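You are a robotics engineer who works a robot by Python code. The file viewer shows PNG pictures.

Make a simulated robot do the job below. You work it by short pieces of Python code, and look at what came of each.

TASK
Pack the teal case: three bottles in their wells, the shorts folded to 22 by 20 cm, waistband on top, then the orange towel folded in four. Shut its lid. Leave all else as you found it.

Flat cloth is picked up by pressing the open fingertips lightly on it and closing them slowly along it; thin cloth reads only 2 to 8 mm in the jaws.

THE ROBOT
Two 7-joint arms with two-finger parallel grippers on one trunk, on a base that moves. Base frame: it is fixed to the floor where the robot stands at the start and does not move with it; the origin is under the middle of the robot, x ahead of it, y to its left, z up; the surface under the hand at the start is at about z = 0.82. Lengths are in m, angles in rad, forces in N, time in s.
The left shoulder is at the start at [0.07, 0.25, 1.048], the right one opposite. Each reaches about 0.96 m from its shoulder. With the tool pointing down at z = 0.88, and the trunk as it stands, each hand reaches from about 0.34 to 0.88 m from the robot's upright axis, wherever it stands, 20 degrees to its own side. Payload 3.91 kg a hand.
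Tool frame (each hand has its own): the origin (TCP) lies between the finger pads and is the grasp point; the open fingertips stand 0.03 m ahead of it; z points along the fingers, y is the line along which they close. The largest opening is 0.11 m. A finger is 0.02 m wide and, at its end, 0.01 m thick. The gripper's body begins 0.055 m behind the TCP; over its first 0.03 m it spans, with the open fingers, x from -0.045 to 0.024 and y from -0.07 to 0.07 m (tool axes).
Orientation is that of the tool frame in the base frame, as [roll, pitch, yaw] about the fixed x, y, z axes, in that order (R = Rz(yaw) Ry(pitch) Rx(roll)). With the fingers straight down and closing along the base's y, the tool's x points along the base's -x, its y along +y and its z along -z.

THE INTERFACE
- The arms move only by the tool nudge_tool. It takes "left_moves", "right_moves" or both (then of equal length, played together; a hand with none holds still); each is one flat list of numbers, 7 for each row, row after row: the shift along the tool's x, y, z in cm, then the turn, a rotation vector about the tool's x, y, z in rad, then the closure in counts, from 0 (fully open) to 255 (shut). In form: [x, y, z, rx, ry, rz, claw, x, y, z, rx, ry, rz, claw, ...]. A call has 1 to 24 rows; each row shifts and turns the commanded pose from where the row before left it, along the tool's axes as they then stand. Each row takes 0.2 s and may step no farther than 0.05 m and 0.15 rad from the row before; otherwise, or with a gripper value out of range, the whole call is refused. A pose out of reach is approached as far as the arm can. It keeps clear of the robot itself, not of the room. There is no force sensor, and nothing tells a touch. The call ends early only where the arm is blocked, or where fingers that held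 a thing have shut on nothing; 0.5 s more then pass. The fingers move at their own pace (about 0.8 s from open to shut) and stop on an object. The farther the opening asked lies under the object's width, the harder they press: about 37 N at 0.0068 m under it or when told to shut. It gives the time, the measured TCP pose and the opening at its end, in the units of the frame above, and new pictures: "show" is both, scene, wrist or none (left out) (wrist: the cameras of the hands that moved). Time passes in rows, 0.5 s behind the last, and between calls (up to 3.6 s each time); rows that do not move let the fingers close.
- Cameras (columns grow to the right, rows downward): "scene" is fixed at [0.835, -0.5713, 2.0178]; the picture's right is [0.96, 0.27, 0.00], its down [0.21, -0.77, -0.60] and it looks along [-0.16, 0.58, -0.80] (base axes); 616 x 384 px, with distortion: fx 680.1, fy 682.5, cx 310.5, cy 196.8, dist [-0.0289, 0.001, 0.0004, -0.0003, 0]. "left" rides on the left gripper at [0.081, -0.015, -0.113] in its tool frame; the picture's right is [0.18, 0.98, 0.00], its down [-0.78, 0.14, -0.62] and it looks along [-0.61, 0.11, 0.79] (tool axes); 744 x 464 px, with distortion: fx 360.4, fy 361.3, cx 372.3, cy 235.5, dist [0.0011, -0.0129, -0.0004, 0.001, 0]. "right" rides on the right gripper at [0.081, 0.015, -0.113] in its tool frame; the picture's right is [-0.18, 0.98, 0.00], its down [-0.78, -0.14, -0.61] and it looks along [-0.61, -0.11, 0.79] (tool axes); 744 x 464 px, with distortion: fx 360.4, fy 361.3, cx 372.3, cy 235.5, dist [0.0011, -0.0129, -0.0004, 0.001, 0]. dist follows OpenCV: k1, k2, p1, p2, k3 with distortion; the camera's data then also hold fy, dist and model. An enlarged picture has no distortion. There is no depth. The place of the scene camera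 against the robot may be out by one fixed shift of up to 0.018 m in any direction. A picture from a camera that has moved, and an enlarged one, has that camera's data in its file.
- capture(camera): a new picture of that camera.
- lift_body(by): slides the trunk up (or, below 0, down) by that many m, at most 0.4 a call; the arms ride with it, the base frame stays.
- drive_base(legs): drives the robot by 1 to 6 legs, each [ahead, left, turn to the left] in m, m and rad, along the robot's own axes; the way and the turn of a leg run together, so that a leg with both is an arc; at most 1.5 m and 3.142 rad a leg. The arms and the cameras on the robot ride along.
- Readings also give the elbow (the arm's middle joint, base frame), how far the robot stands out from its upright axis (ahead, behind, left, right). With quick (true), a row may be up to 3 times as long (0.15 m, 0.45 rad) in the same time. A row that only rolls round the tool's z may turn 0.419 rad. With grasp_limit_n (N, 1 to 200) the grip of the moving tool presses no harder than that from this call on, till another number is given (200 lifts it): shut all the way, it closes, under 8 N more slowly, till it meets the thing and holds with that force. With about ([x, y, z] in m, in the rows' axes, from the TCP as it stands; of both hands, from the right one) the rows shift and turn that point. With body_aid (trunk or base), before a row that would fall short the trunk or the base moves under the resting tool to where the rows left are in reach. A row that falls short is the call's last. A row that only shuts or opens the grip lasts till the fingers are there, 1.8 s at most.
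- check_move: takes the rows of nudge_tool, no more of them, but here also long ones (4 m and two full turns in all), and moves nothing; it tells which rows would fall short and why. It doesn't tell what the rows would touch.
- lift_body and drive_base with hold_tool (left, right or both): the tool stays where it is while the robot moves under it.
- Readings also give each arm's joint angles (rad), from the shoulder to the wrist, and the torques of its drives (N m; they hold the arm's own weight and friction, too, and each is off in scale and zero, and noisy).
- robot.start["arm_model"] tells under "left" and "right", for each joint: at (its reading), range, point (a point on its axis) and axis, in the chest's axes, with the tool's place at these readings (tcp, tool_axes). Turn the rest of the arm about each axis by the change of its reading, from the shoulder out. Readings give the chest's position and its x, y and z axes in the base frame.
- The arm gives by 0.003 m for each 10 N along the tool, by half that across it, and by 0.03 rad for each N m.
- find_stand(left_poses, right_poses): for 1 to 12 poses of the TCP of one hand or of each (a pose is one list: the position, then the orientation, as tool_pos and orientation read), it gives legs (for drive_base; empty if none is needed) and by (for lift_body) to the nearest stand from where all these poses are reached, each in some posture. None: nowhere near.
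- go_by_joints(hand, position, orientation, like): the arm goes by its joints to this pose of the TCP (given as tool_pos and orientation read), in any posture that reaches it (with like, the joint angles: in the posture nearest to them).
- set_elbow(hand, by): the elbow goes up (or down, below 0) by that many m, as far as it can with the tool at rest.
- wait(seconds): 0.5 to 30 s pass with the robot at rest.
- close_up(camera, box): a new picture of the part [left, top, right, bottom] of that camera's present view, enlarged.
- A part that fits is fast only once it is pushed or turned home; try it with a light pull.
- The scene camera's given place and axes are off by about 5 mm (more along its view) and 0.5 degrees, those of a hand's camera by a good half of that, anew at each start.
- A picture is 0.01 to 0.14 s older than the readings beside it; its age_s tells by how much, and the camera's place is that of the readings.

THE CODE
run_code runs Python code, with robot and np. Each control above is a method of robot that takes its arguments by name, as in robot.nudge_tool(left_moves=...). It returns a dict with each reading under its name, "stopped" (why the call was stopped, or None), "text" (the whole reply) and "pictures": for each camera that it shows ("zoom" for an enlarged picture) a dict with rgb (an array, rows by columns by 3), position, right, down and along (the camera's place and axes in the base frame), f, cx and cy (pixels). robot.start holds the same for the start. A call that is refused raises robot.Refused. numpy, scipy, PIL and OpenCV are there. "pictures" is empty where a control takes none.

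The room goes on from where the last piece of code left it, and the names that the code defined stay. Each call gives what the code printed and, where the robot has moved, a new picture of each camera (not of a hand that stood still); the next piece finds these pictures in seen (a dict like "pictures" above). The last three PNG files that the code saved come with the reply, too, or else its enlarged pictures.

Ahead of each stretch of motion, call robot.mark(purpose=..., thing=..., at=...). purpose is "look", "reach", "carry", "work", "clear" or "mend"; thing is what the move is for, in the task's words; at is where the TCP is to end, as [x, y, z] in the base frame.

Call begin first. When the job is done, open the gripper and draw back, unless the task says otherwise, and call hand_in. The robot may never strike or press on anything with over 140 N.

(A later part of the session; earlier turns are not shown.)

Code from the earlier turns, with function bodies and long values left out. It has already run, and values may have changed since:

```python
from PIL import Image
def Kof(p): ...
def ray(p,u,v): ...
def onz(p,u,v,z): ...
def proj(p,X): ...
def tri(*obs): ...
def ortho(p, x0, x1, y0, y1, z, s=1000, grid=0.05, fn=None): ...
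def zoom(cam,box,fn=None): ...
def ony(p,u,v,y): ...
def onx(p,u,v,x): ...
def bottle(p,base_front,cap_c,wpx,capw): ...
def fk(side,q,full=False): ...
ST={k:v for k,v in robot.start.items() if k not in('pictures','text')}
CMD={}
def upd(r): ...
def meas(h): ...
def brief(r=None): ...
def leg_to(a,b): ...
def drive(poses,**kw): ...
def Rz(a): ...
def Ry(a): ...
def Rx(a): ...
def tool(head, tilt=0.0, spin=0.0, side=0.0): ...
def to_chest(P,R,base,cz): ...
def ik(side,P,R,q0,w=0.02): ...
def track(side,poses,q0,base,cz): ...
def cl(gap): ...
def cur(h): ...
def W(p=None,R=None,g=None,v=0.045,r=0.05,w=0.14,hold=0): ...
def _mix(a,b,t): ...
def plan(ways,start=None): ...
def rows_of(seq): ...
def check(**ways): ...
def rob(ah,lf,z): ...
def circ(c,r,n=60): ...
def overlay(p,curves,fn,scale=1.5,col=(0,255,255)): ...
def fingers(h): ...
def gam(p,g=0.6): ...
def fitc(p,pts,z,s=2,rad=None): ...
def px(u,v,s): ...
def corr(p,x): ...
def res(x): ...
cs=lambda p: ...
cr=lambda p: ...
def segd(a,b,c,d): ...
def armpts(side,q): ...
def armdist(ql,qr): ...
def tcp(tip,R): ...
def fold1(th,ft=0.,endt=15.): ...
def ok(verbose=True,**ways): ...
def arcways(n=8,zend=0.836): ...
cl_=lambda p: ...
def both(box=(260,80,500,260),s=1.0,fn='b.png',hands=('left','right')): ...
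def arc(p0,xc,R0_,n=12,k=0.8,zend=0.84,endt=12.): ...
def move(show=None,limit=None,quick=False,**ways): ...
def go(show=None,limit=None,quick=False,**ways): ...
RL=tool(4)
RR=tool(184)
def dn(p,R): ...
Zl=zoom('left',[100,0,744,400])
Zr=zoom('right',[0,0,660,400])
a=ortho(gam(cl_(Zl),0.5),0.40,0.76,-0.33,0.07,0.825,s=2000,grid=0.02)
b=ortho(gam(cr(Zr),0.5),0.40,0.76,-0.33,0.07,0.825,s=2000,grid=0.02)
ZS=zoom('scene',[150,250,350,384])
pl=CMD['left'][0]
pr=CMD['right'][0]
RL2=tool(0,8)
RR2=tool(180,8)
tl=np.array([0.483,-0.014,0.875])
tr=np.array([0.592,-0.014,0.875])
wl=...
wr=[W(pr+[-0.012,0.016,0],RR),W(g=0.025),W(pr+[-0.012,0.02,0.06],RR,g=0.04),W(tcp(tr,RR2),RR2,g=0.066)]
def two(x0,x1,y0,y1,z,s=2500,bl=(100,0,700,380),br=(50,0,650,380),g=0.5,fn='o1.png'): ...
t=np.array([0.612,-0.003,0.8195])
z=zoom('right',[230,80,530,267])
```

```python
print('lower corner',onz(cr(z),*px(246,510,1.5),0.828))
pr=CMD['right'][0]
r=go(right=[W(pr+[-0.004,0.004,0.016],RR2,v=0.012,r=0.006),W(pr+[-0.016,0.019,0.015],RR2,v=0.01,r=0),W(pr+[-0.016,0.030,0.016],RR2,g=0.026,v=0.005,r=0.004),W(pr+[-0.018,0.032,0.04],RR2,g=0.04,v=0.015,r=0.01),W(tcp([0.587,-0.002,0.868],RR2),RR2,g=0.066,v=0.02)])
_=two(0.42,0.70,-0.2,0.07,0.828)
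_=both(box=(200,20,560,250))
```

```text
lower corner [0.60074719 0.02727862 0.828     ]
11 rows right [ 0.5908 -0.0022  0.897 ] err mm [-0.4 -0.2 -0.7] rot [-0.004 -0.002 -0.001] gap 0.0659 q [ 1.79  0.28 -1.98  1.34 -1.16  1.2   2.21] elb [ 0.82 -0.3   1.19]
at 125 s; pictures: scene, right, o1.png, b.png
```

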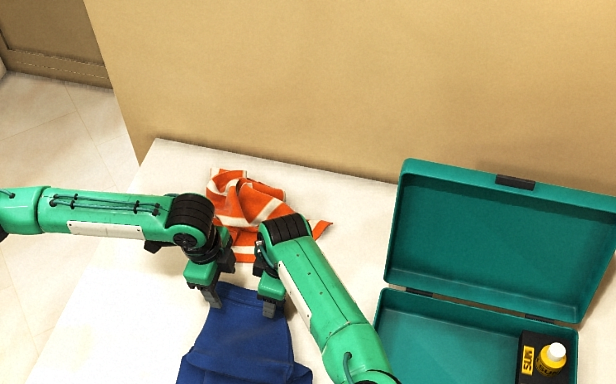

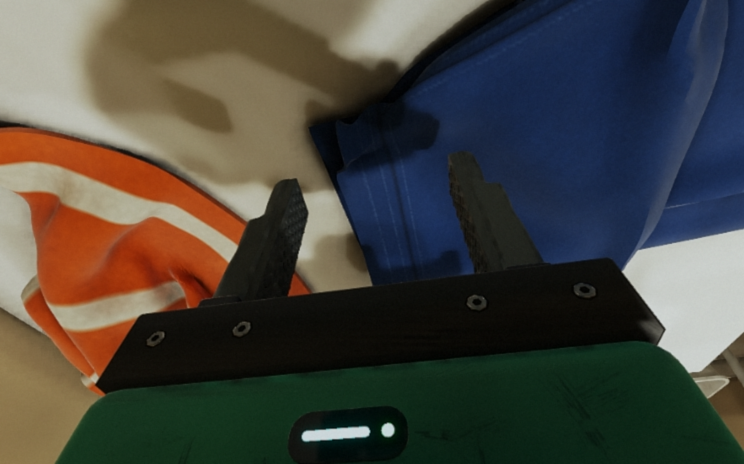

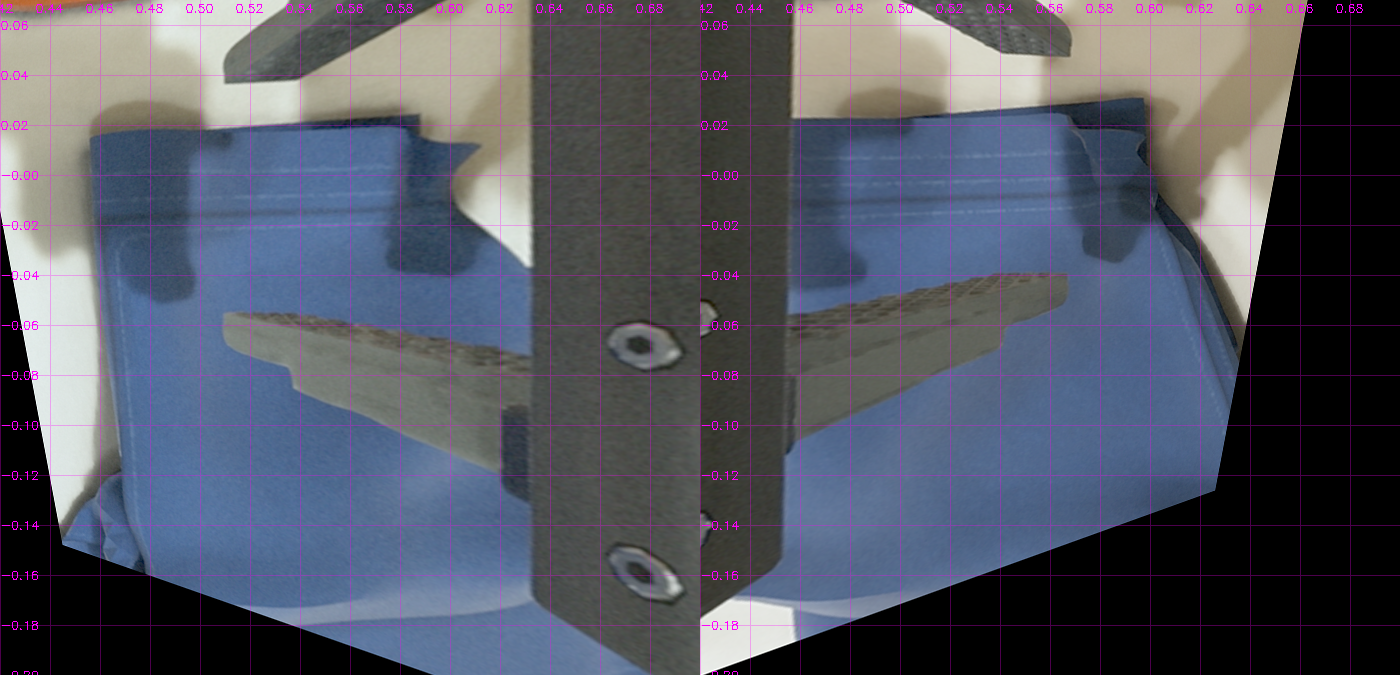

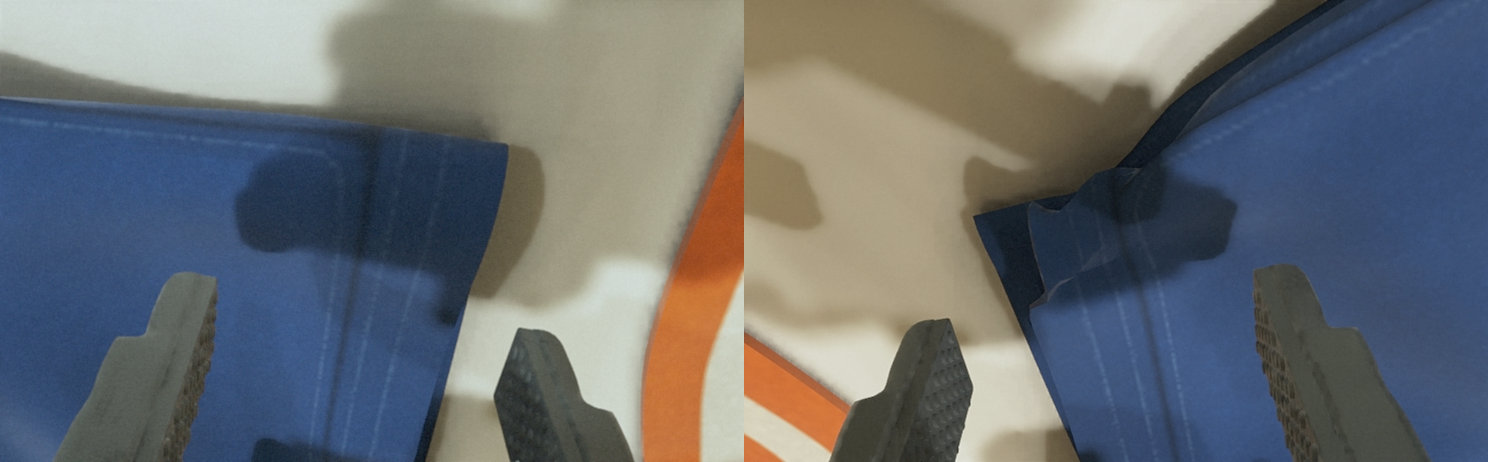

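```python
robot.mark(purpose='reach',thing='shorts',at=[0.588,-0.013,0.853])
RL3=Rx(np.radians(-2))@RL2;RR3=Rx(np.radians(-2))@RR2
print(RL3[:,1],RR3[:,1])
tl=np.array([0.472,-0.008,0.8198]);tr=np.array([0.585,0.002,0.8208])
def pin(t,R): return [W(tcp(t+[0,0,0.015],R),R,v=0.02,r=0.005),W(tcp(t,R),R,v=0.006,r=0),W(tcp(t+[0,-0.016,0.0003],R),R,g=0,v=0.0014,r=0),W(hold=1)]
r=go(left=pin(tl,RL3),right=pin(tr,RR3))
_=both(box=(230,60,530,260),s=1.0)
```

```text
[ 0.          0.99939083 -0.0348995 ] [-1.22464680e-16 -9.99390827e-01  3.48994967e-02]
20 rows left [ 0.4694 -0.0219  0.8547] err mm [1.6 1.1 4.9] rot [-0.    -0.01  -0.003] gap 0.0074 q [ 1.42  0.51 -1.52  1.63  1.49 -1.4  -0.17] elb [ 0.08 -0.1   1.06]
20 rows right [ 0.5883 -0.0122  0.8535] err mm [-0.9  0.8  2.7] rot [ 0.001  0.003 -0.004] gap 0.0076 q [ 1.73  0.27 -2.01  1.34 -1.18  1.17  2.22] elb [ 0.82 -0.29  1.16]
at 130 s; pictures: scene, right, left, b.png
```

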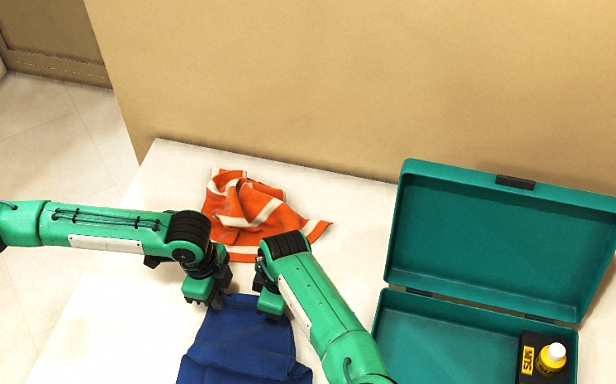

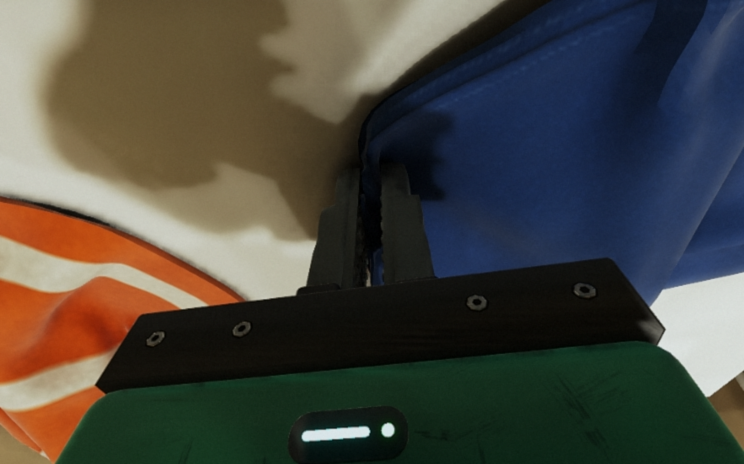

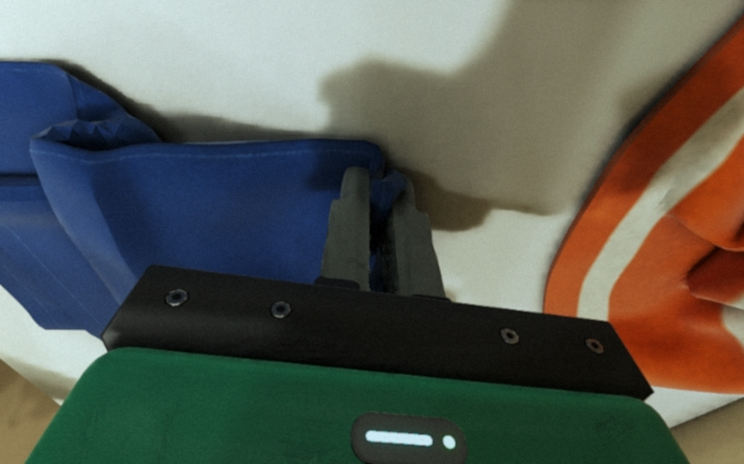

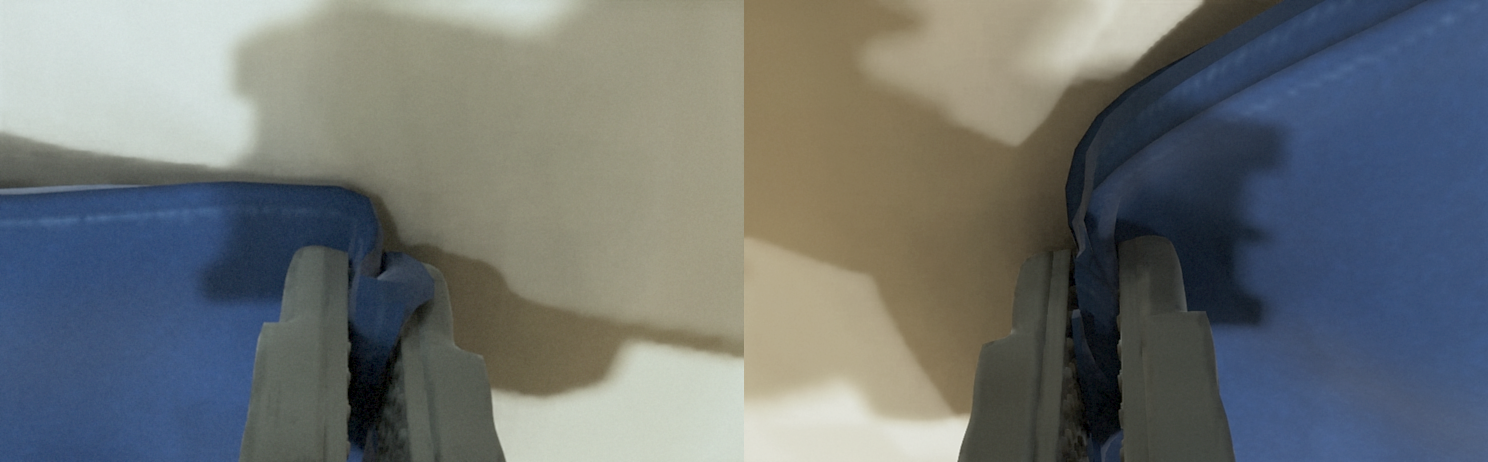

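```python
robot.mark(purpose='carry',thing='shorts',at=[0.95,-0.08,0.88])
pl=CMD['left'][0];pr=CMD['right'][0]
r=go(left=[W(pl+[0,-0.015,0.09],RL2,v=0.02)],right=[W(pr+[0,-0.015,0.09],RR2)])
_=both(box=(150,0,600,280),s=1.0)
```

```text
6 rows left [ 0.4685 -0.0377  0.942 ] err mm [0.7 0.3 2.2] rot [-0.007 -0.001 -0.007] gap 0.0073 q [ 1.54  0.52 -1.47  1.7   1.57 -1.52 -0.1 ] elb [ 0.08 -0.1   1.1 ]
6 rows right [ 0.5889 -0.0282  0.9414] err mm [-0.3 -0.2  0.6] rot [-0.001 -0.004 -0.002] gap 0.0073 q [ 1.87  0.33 -1.96  1.45 -1.14  1.24  2.27] elb [ 0.84 -0.31  1.21]
at 132 s; pictures: scene, right, left, b.png
```

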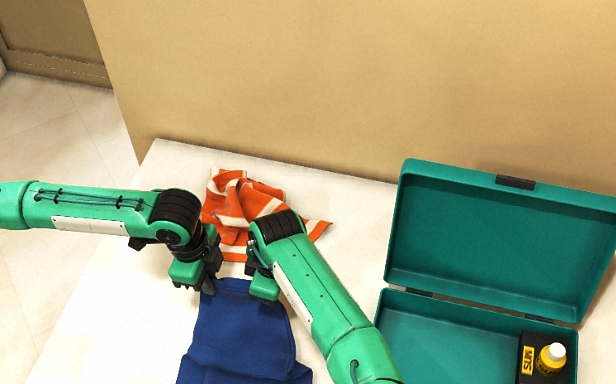

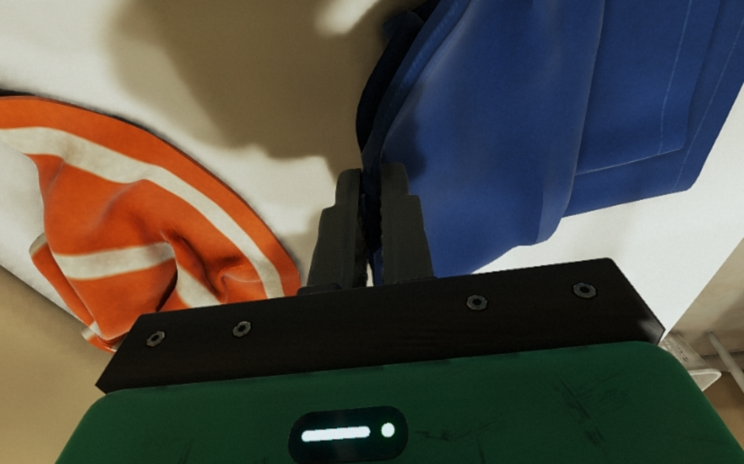

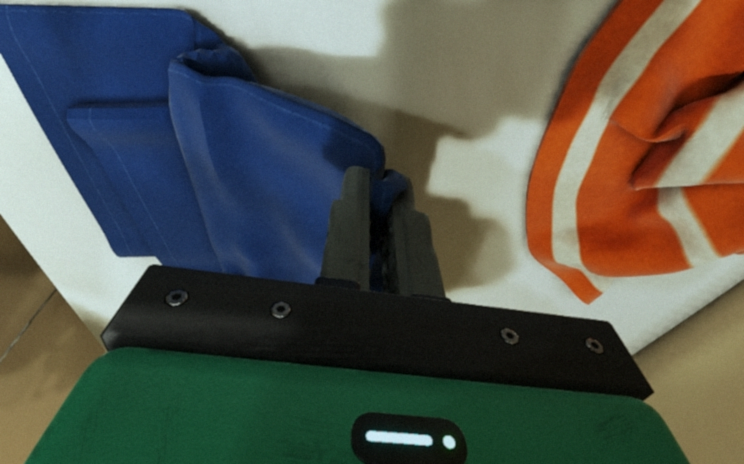

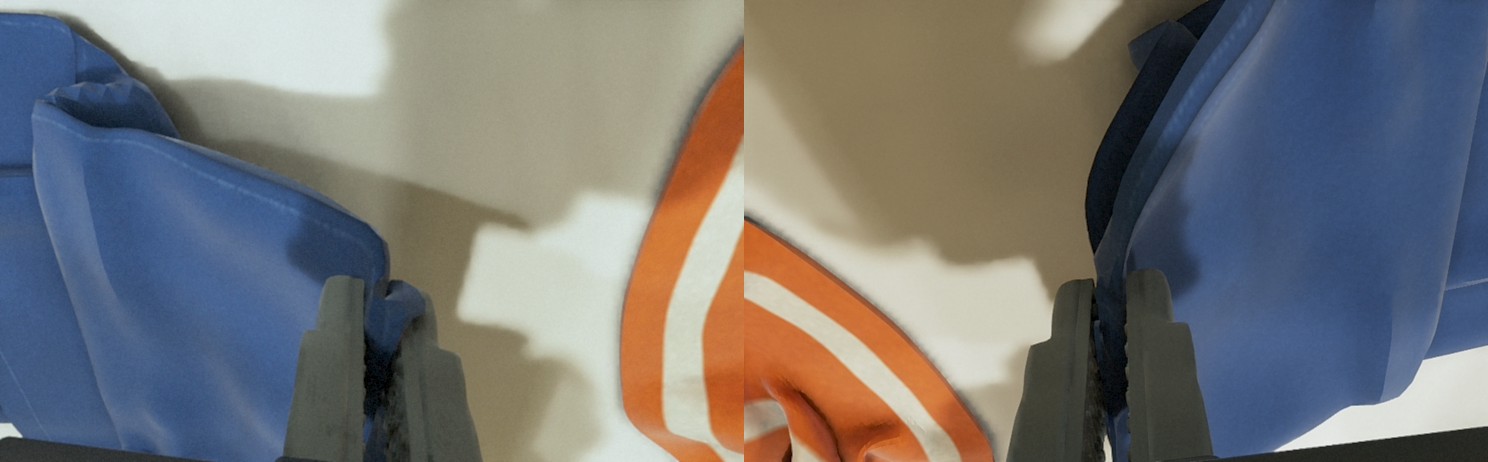

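```python
r=go(left=[W(tcp([0.472,-0.10,1.07],RL2),RL2,v=0.03)],right=[W(tcp([0.585,-0.10,1.062],RR2),RR2)])
r=upd(robot.lift_body(by=0.17));CMD.clear()
r=drive([(0.55,-0.625,ST['robot x, y, heading'][2])]);brief()
ZS=zoom('scene',[180,180,460,384]);overlay(gam(ZS,0.6),[],'ov.png',2)
_=both(box=(150,0,600,280),s=1.0)
```

```text
7 rows left [ 0.4686 -0.0998  1.1018] err mm [0.8 0.2 2.1] rot [-0.006 -0.    -0.   ] gap 0.0073 q [ 1.77  0.49 -1.34  1.77  1.81 -1.71  0.06] elb [ 0.09 -0.1   1.19]
7 rows right [ 0.5889 -0.1002  1.0916] err mm [-0.3 -0.2 -0.1] rot [ 0.002 -0.002 -0.004] gap 0.0073 q [ 2.11  0.45 -1.85  1.63 -1.    1.42  2.37] elb [ 0.87 -0.38  1.29]
legs [[ 0.059 -0.174  0.   ]]
left [0.6537, -0.094, 1.2708] [-3.14, 0.141, 3.141] gap 0.0073 q [1.773, 0.492, -1.342, 1.775, 1.81, -1.703, 0.059] elb [0.27, -0.0969, 1.356]
right [0.774, -0.0946, 1.2612] [-3.141, 0.138, -0.004] gap 0.0073 q [2.114, 0.447, -1.862, 1.632, -0.997, 1.41, 2.365] elb [1.0508, -0.3711, 1.4651]
t 142.2 base [0.5502, -0.628, 1.277] chest [0.5518, -0.6191, 1.279] out [0.64, 0.29, 0.49, 0.48] stopped None
at 143 s; pictures: scene, right, left, ov.png, b.png
```

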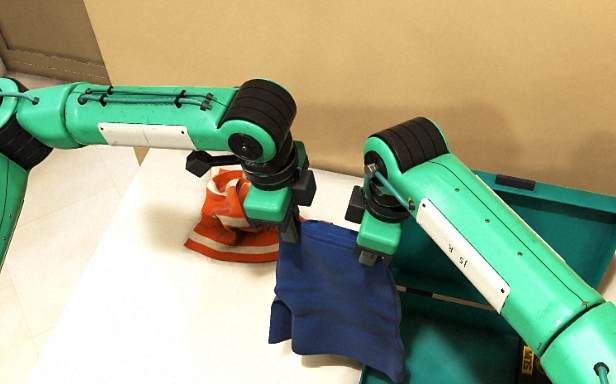

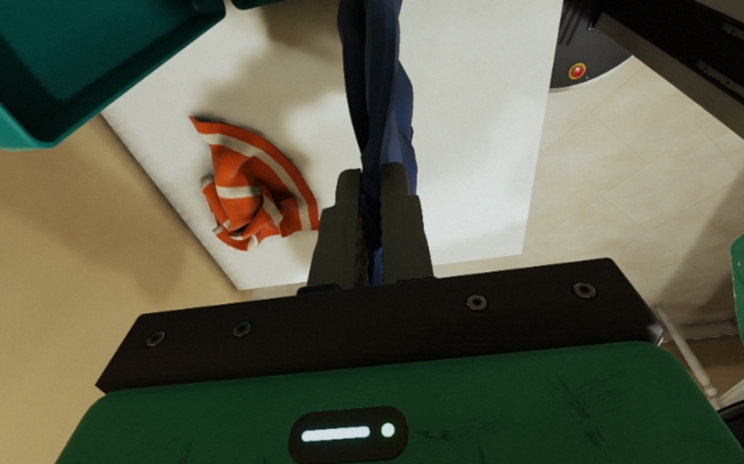

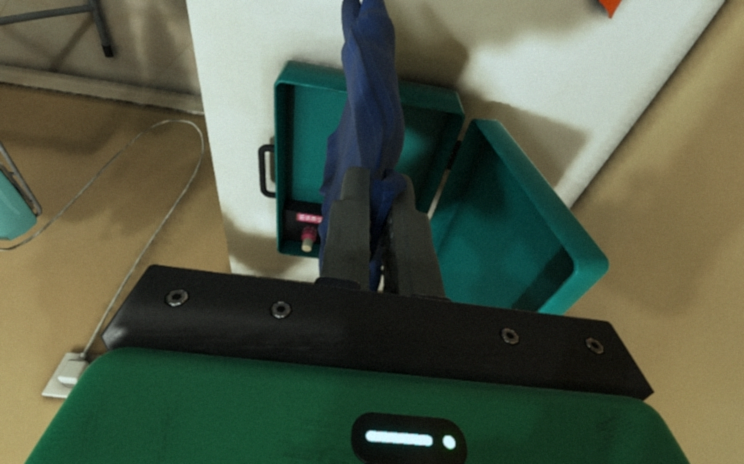

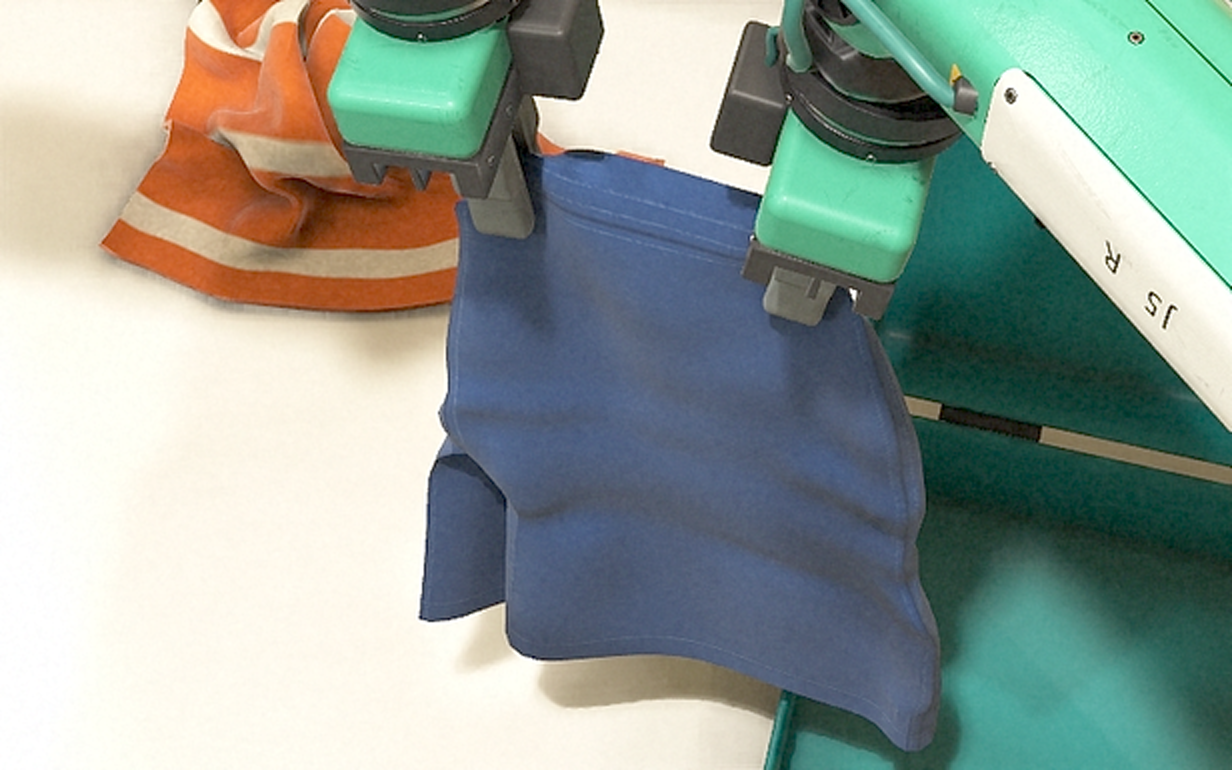

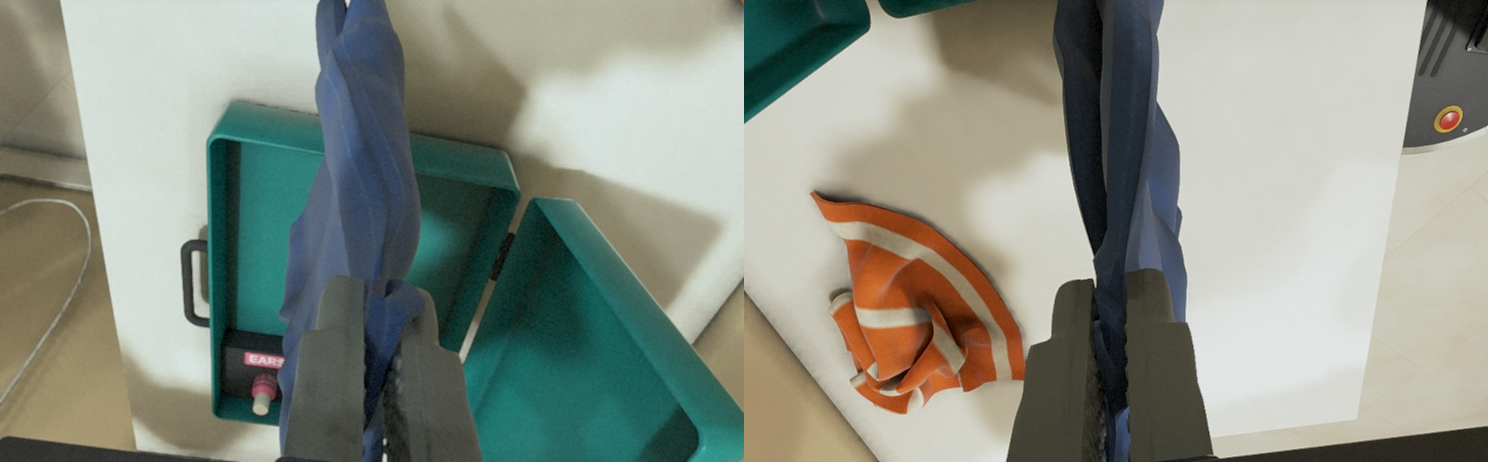

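```python
def vortho(p,x0,x1,z0,z1,y,s=2500,fn=None):
    # view of the plane y=const : swap axes so that ortho() can be used
    M=np.array([[1,0,0],[0,0,1],[0,-1,0.]]);q=dict(p)
    for k in('position','right','down','along'): q[k]=M@np.array(p[k])
    return ortho(q,x0,x1,z0,z1,-y,s=s,grid=0.02,fn=fn)
_=vortho(gam(cs(ZS),0.5),0.56,0.92,0.88,1.30,-0.094,fn='o1.png')
Zl=zoom('left',[280,0,480,200]);Zr=zoom('right',[280,0,480,200])
Image.fromarray(np.hstack([gam(Zl,0.5)['rgb'],gam(Zr,0.5)['rgb']])).save('b.png')
```

```text
at 144 s; pictures: o1.png, b.png
```

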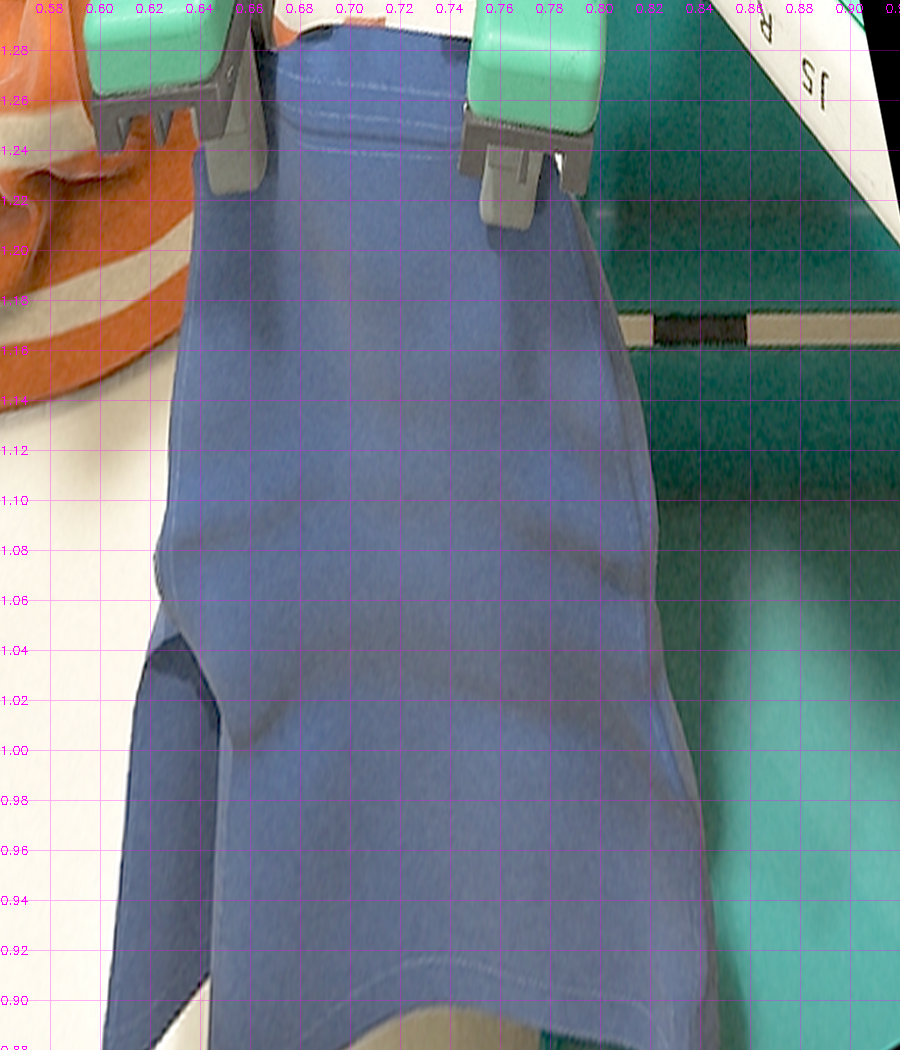

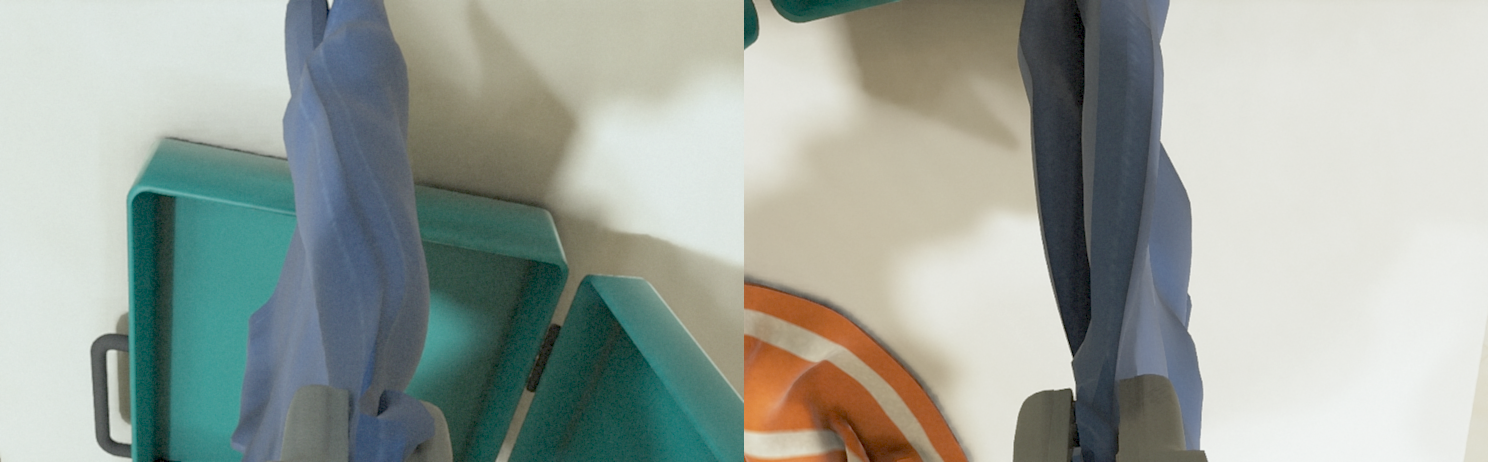

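```python
RL4=tool(0,3);RR4=tool(180,13)
tR=np.array([0.99,0.012,1.228]);dLR=np.array([-0.1118,0,0.0187])
r=go(left=[W(tcp(tR+dLR,RL4),RL4,v=0.025)],right=[W(tcp(tR,RR4),RR4)])
ZS=zoom('scene',[340,160,616,384]);overlay(gam(ZS,0.6),[],'ov.png',2)
_=vortho(gam(cs(ZS),0.5),0.76,1.12,0.86,1.30,0.012,s=2200,fn='o1.png')
```

```text
11 rows left [0.8792 0.0109 1.2765] err mm [ 2.6 -1.1 -0.2] rot [-0.002 -0.002 -0.004] gap 0.0073 q [ 1.82 -0.24 -1.43  0.58  1.67 -1.76 -0.43] elb [ 0.55 -0.16  1.38]
11 rows right [0.9975 0.0117 1.257 ] err mm [ 0.8 -0.3 -0.2] rot [0.003 0.004 0.002] gap 0.0073 q [ 1.95  0.51 -1.86  1.   -1.02  1.62  1.75] elb [ 1.08 -0.36  1.4 ]
at 147 s; pictures: scene, right, left, ov.png, o1.png
```

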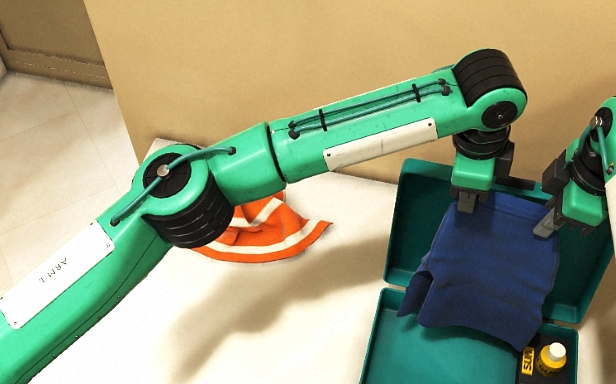

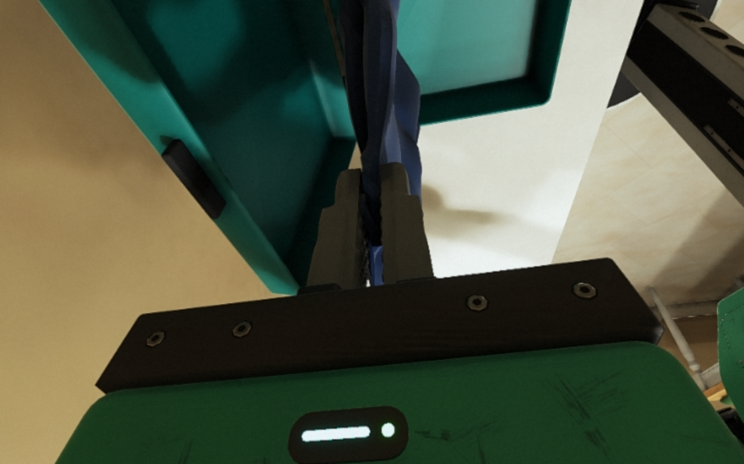

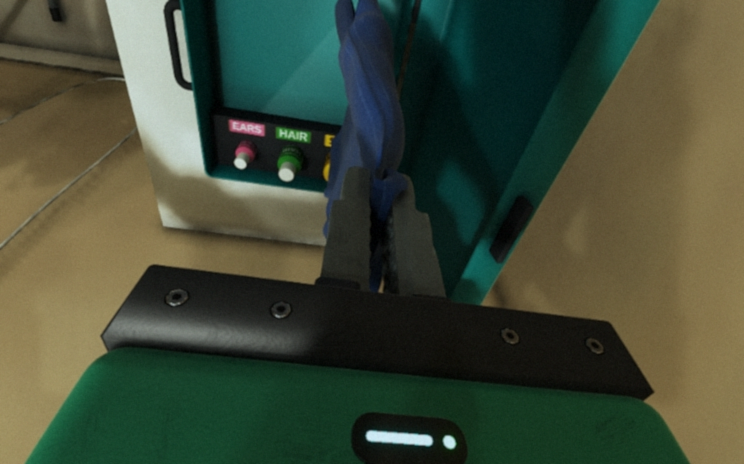

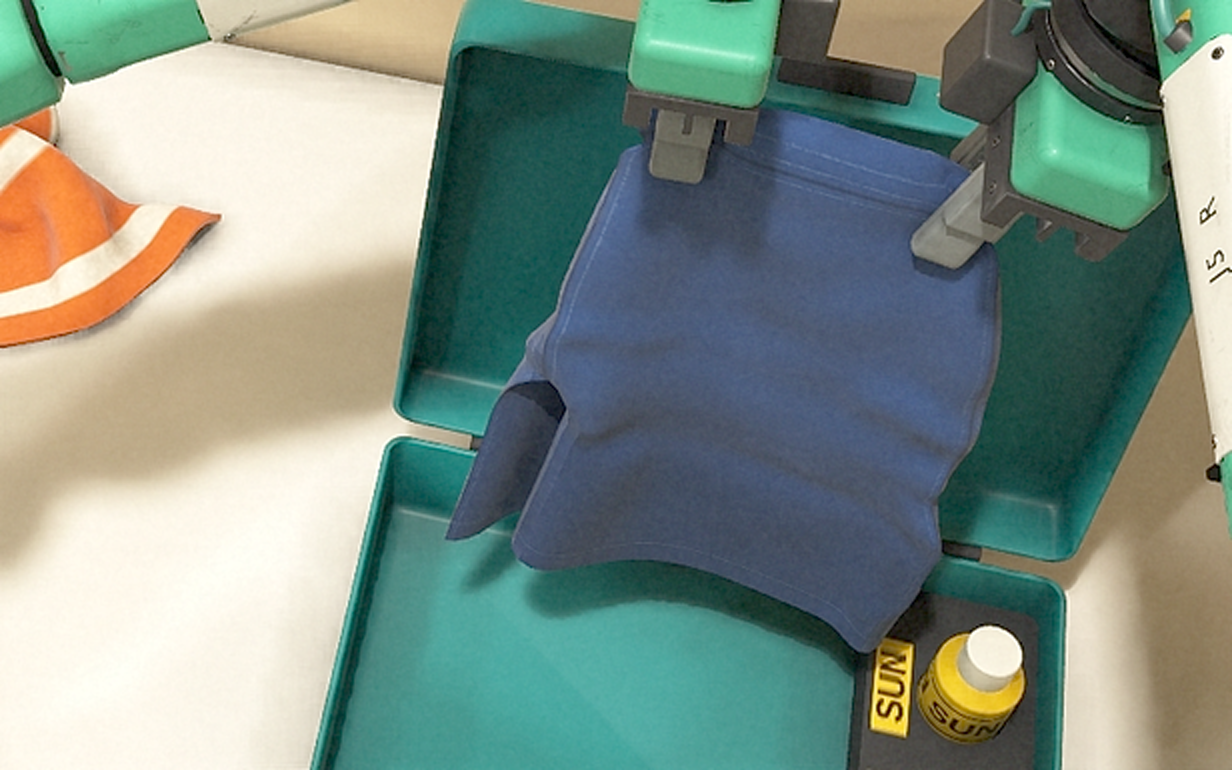

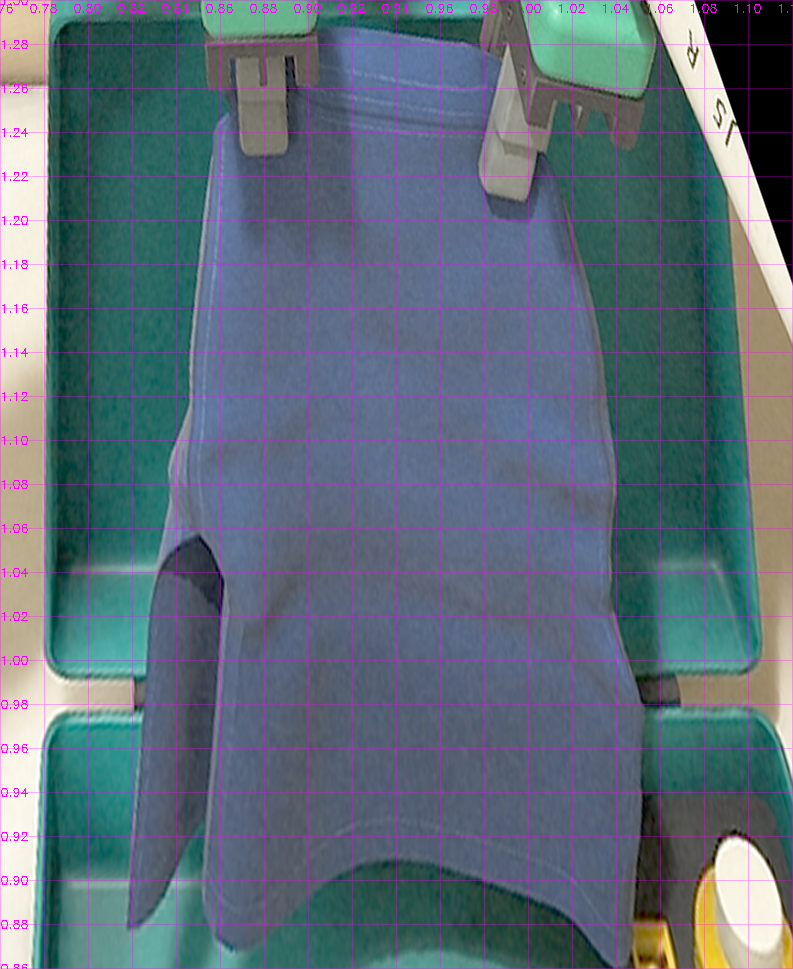

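```python
RL5=tool(0,6.5);RR5=tool(180,9.5);dLR=np.array([-0.1127,0,0.012])
pts=[([0.975,-0.15,1.226],0.03,0.04),([0.972,-0.155,1.175],0.02,0.015),([0.965,-0.155,1.135],0.015,0.015),([0.965,-0.135,1.105],0.015,0.02),([0.962,0.0,0.968],0.02,0)]
wr=[W(tcp(p,RR5),RR5,v=v,r=r_) for p,v,r_ in pts];wl=[W(tcp(np.array(p)+dLR,RL5),RL5,v=v,r=r_) for p,v,r_ in pts]
robot.mark(purpose='carry',thing='shorts',at=[0.965,0.0,1.0])
r=go(left=wl,right=wr)
_=two(0.76,1.10,-0.23,0.08,0.828,s=2100,bl=(0,0,560,350),br=(200,0,744,340))
_=both(box=(0,0,744,400))
```

```text
24 rows left [ 0.8465 -0.      1.0085] err mm [ 0.6 -0.  -1.3] rot [-0.004  0.     0.003] gap 0.0073 q [ 1.46 -0.01 -1.6   1.02  1.51 -1.38 -0.24] elb [ 0.47 -0.11  1.23]
24 rows right [ 9.665e-01 -1.000e-04  9.966e-01] err mm [-0.5 -0.1 -1. ] rot [-0.002  0.003  0.003] gap 0.0073 q [ 1.64  0.53 -1.97  1.2  -1.21  1.21  1.84] elb [ 1.09 -0.35  1.3 ]
at 153 s; pictures: scene, right, left, o1.png, b.png
```

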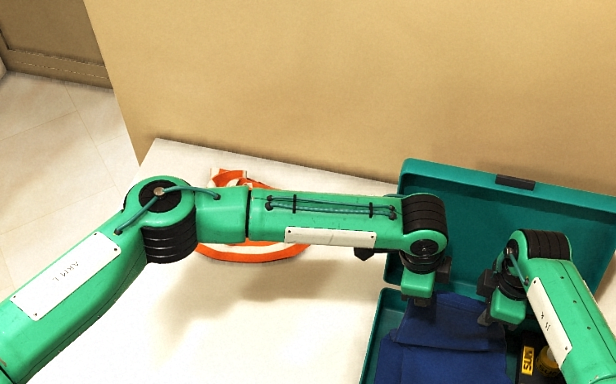

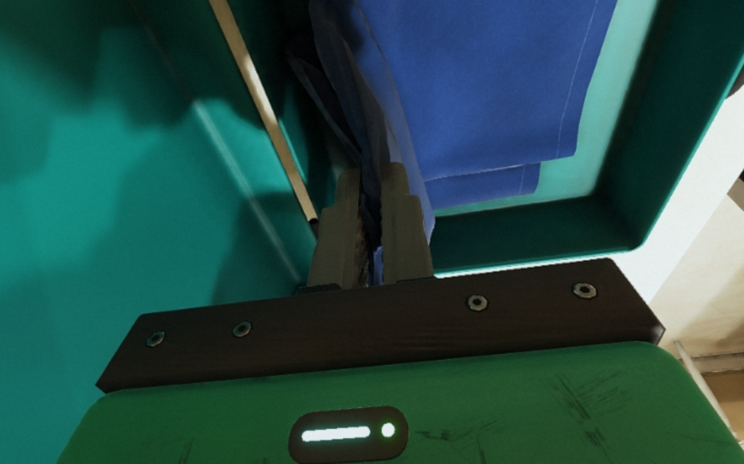

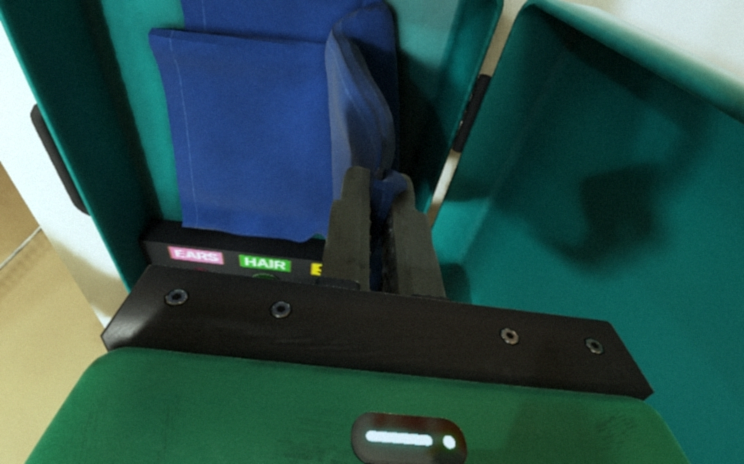

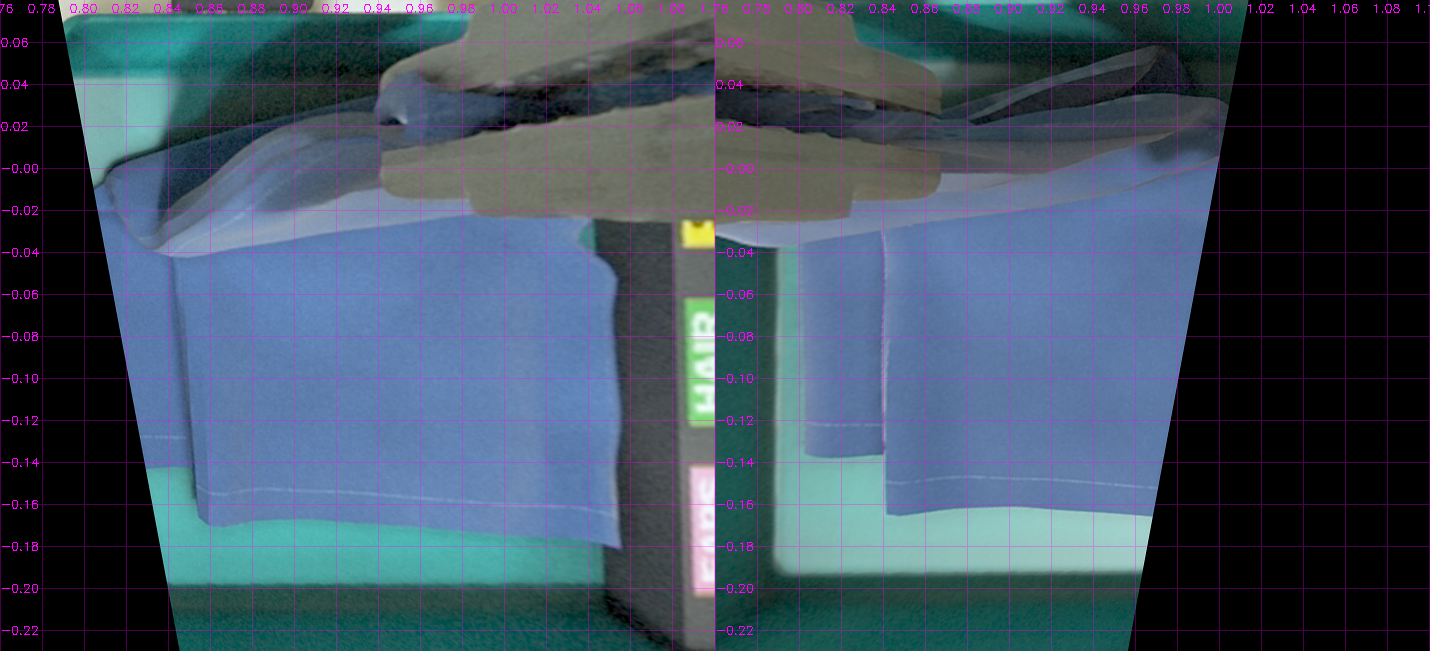

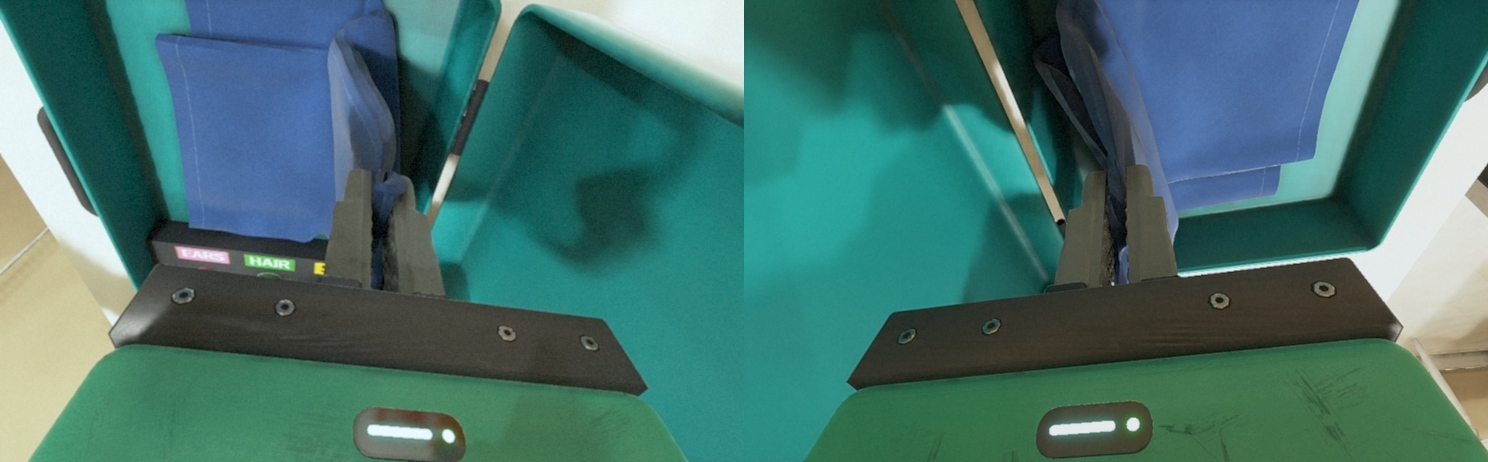

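```python
def RW(f):
    A=Rz(np.radians(6*f))@Rx(np.radians(15*f))
    return A@tool(0,6.5+1.5*f),A@tool(180,9.5-1.5*f)
print(RW(1)[0][:,2],RW(1)[1][:,2])
wl=[];wr=[]
for f,pR_,d in((0.35,[0.962,-0.038,0.945],[-0.1127,-0.004,0.010]),(0.7,[0.962,-0.066,0.895],[-0.1125,-0.009,0.006]),(1,[0.962,-0.076,0.848],[-0.1122,-0.012,0.002])):
    a,b=RW(f);wl.append(W(tcp(np.array(pR_)+d,a),a,v=0.018,r=0.05));wr.append(W(tcp(pR_,b),b))
robot.mark(purpose='work',thing='shorts',at=wr[-1]['p'].tolist())
r=go(left=wl,right=wr)
_=two(0.76,1.10,-0.23,0.08,0.835,s=2100,bl=(0,0,744,400),br=(0,0,744,400))
ZS=zoom('scene',[350,260,590,384]);overlay(gam(ZS,0.55),[],'ov.png',2)
```

```text
[ 0.11162003  0.26944375 -0.9565255 ] [-0.16520137  0.24034865 -0.9565255 ]
11 rows left [ 0.8469 -0.0966  0.8786] err mm [ 0.4 -0.5 -0.1] rot [-0.005 -0.001 -0.003] gap 0.0071 q [ 1.34 -0.03 -1.85  1.32  1.09 -1.19  0.32] elb [ 0.47 -0.12  1.18]
11 rows right [ 0.9674 -0.0841  0.8768] err mm [ 0.4 -0.9  0.1] rot [-0.003  0.001 -0.001] gap 0.0072 q [ 1.54  0.74 -2.1   1.57 -1.58  0.72  1.99] elb [ 1.14 -0.41  1.26]
at 155 s; pictures: scene, right, left, o1.png, ov.png
```

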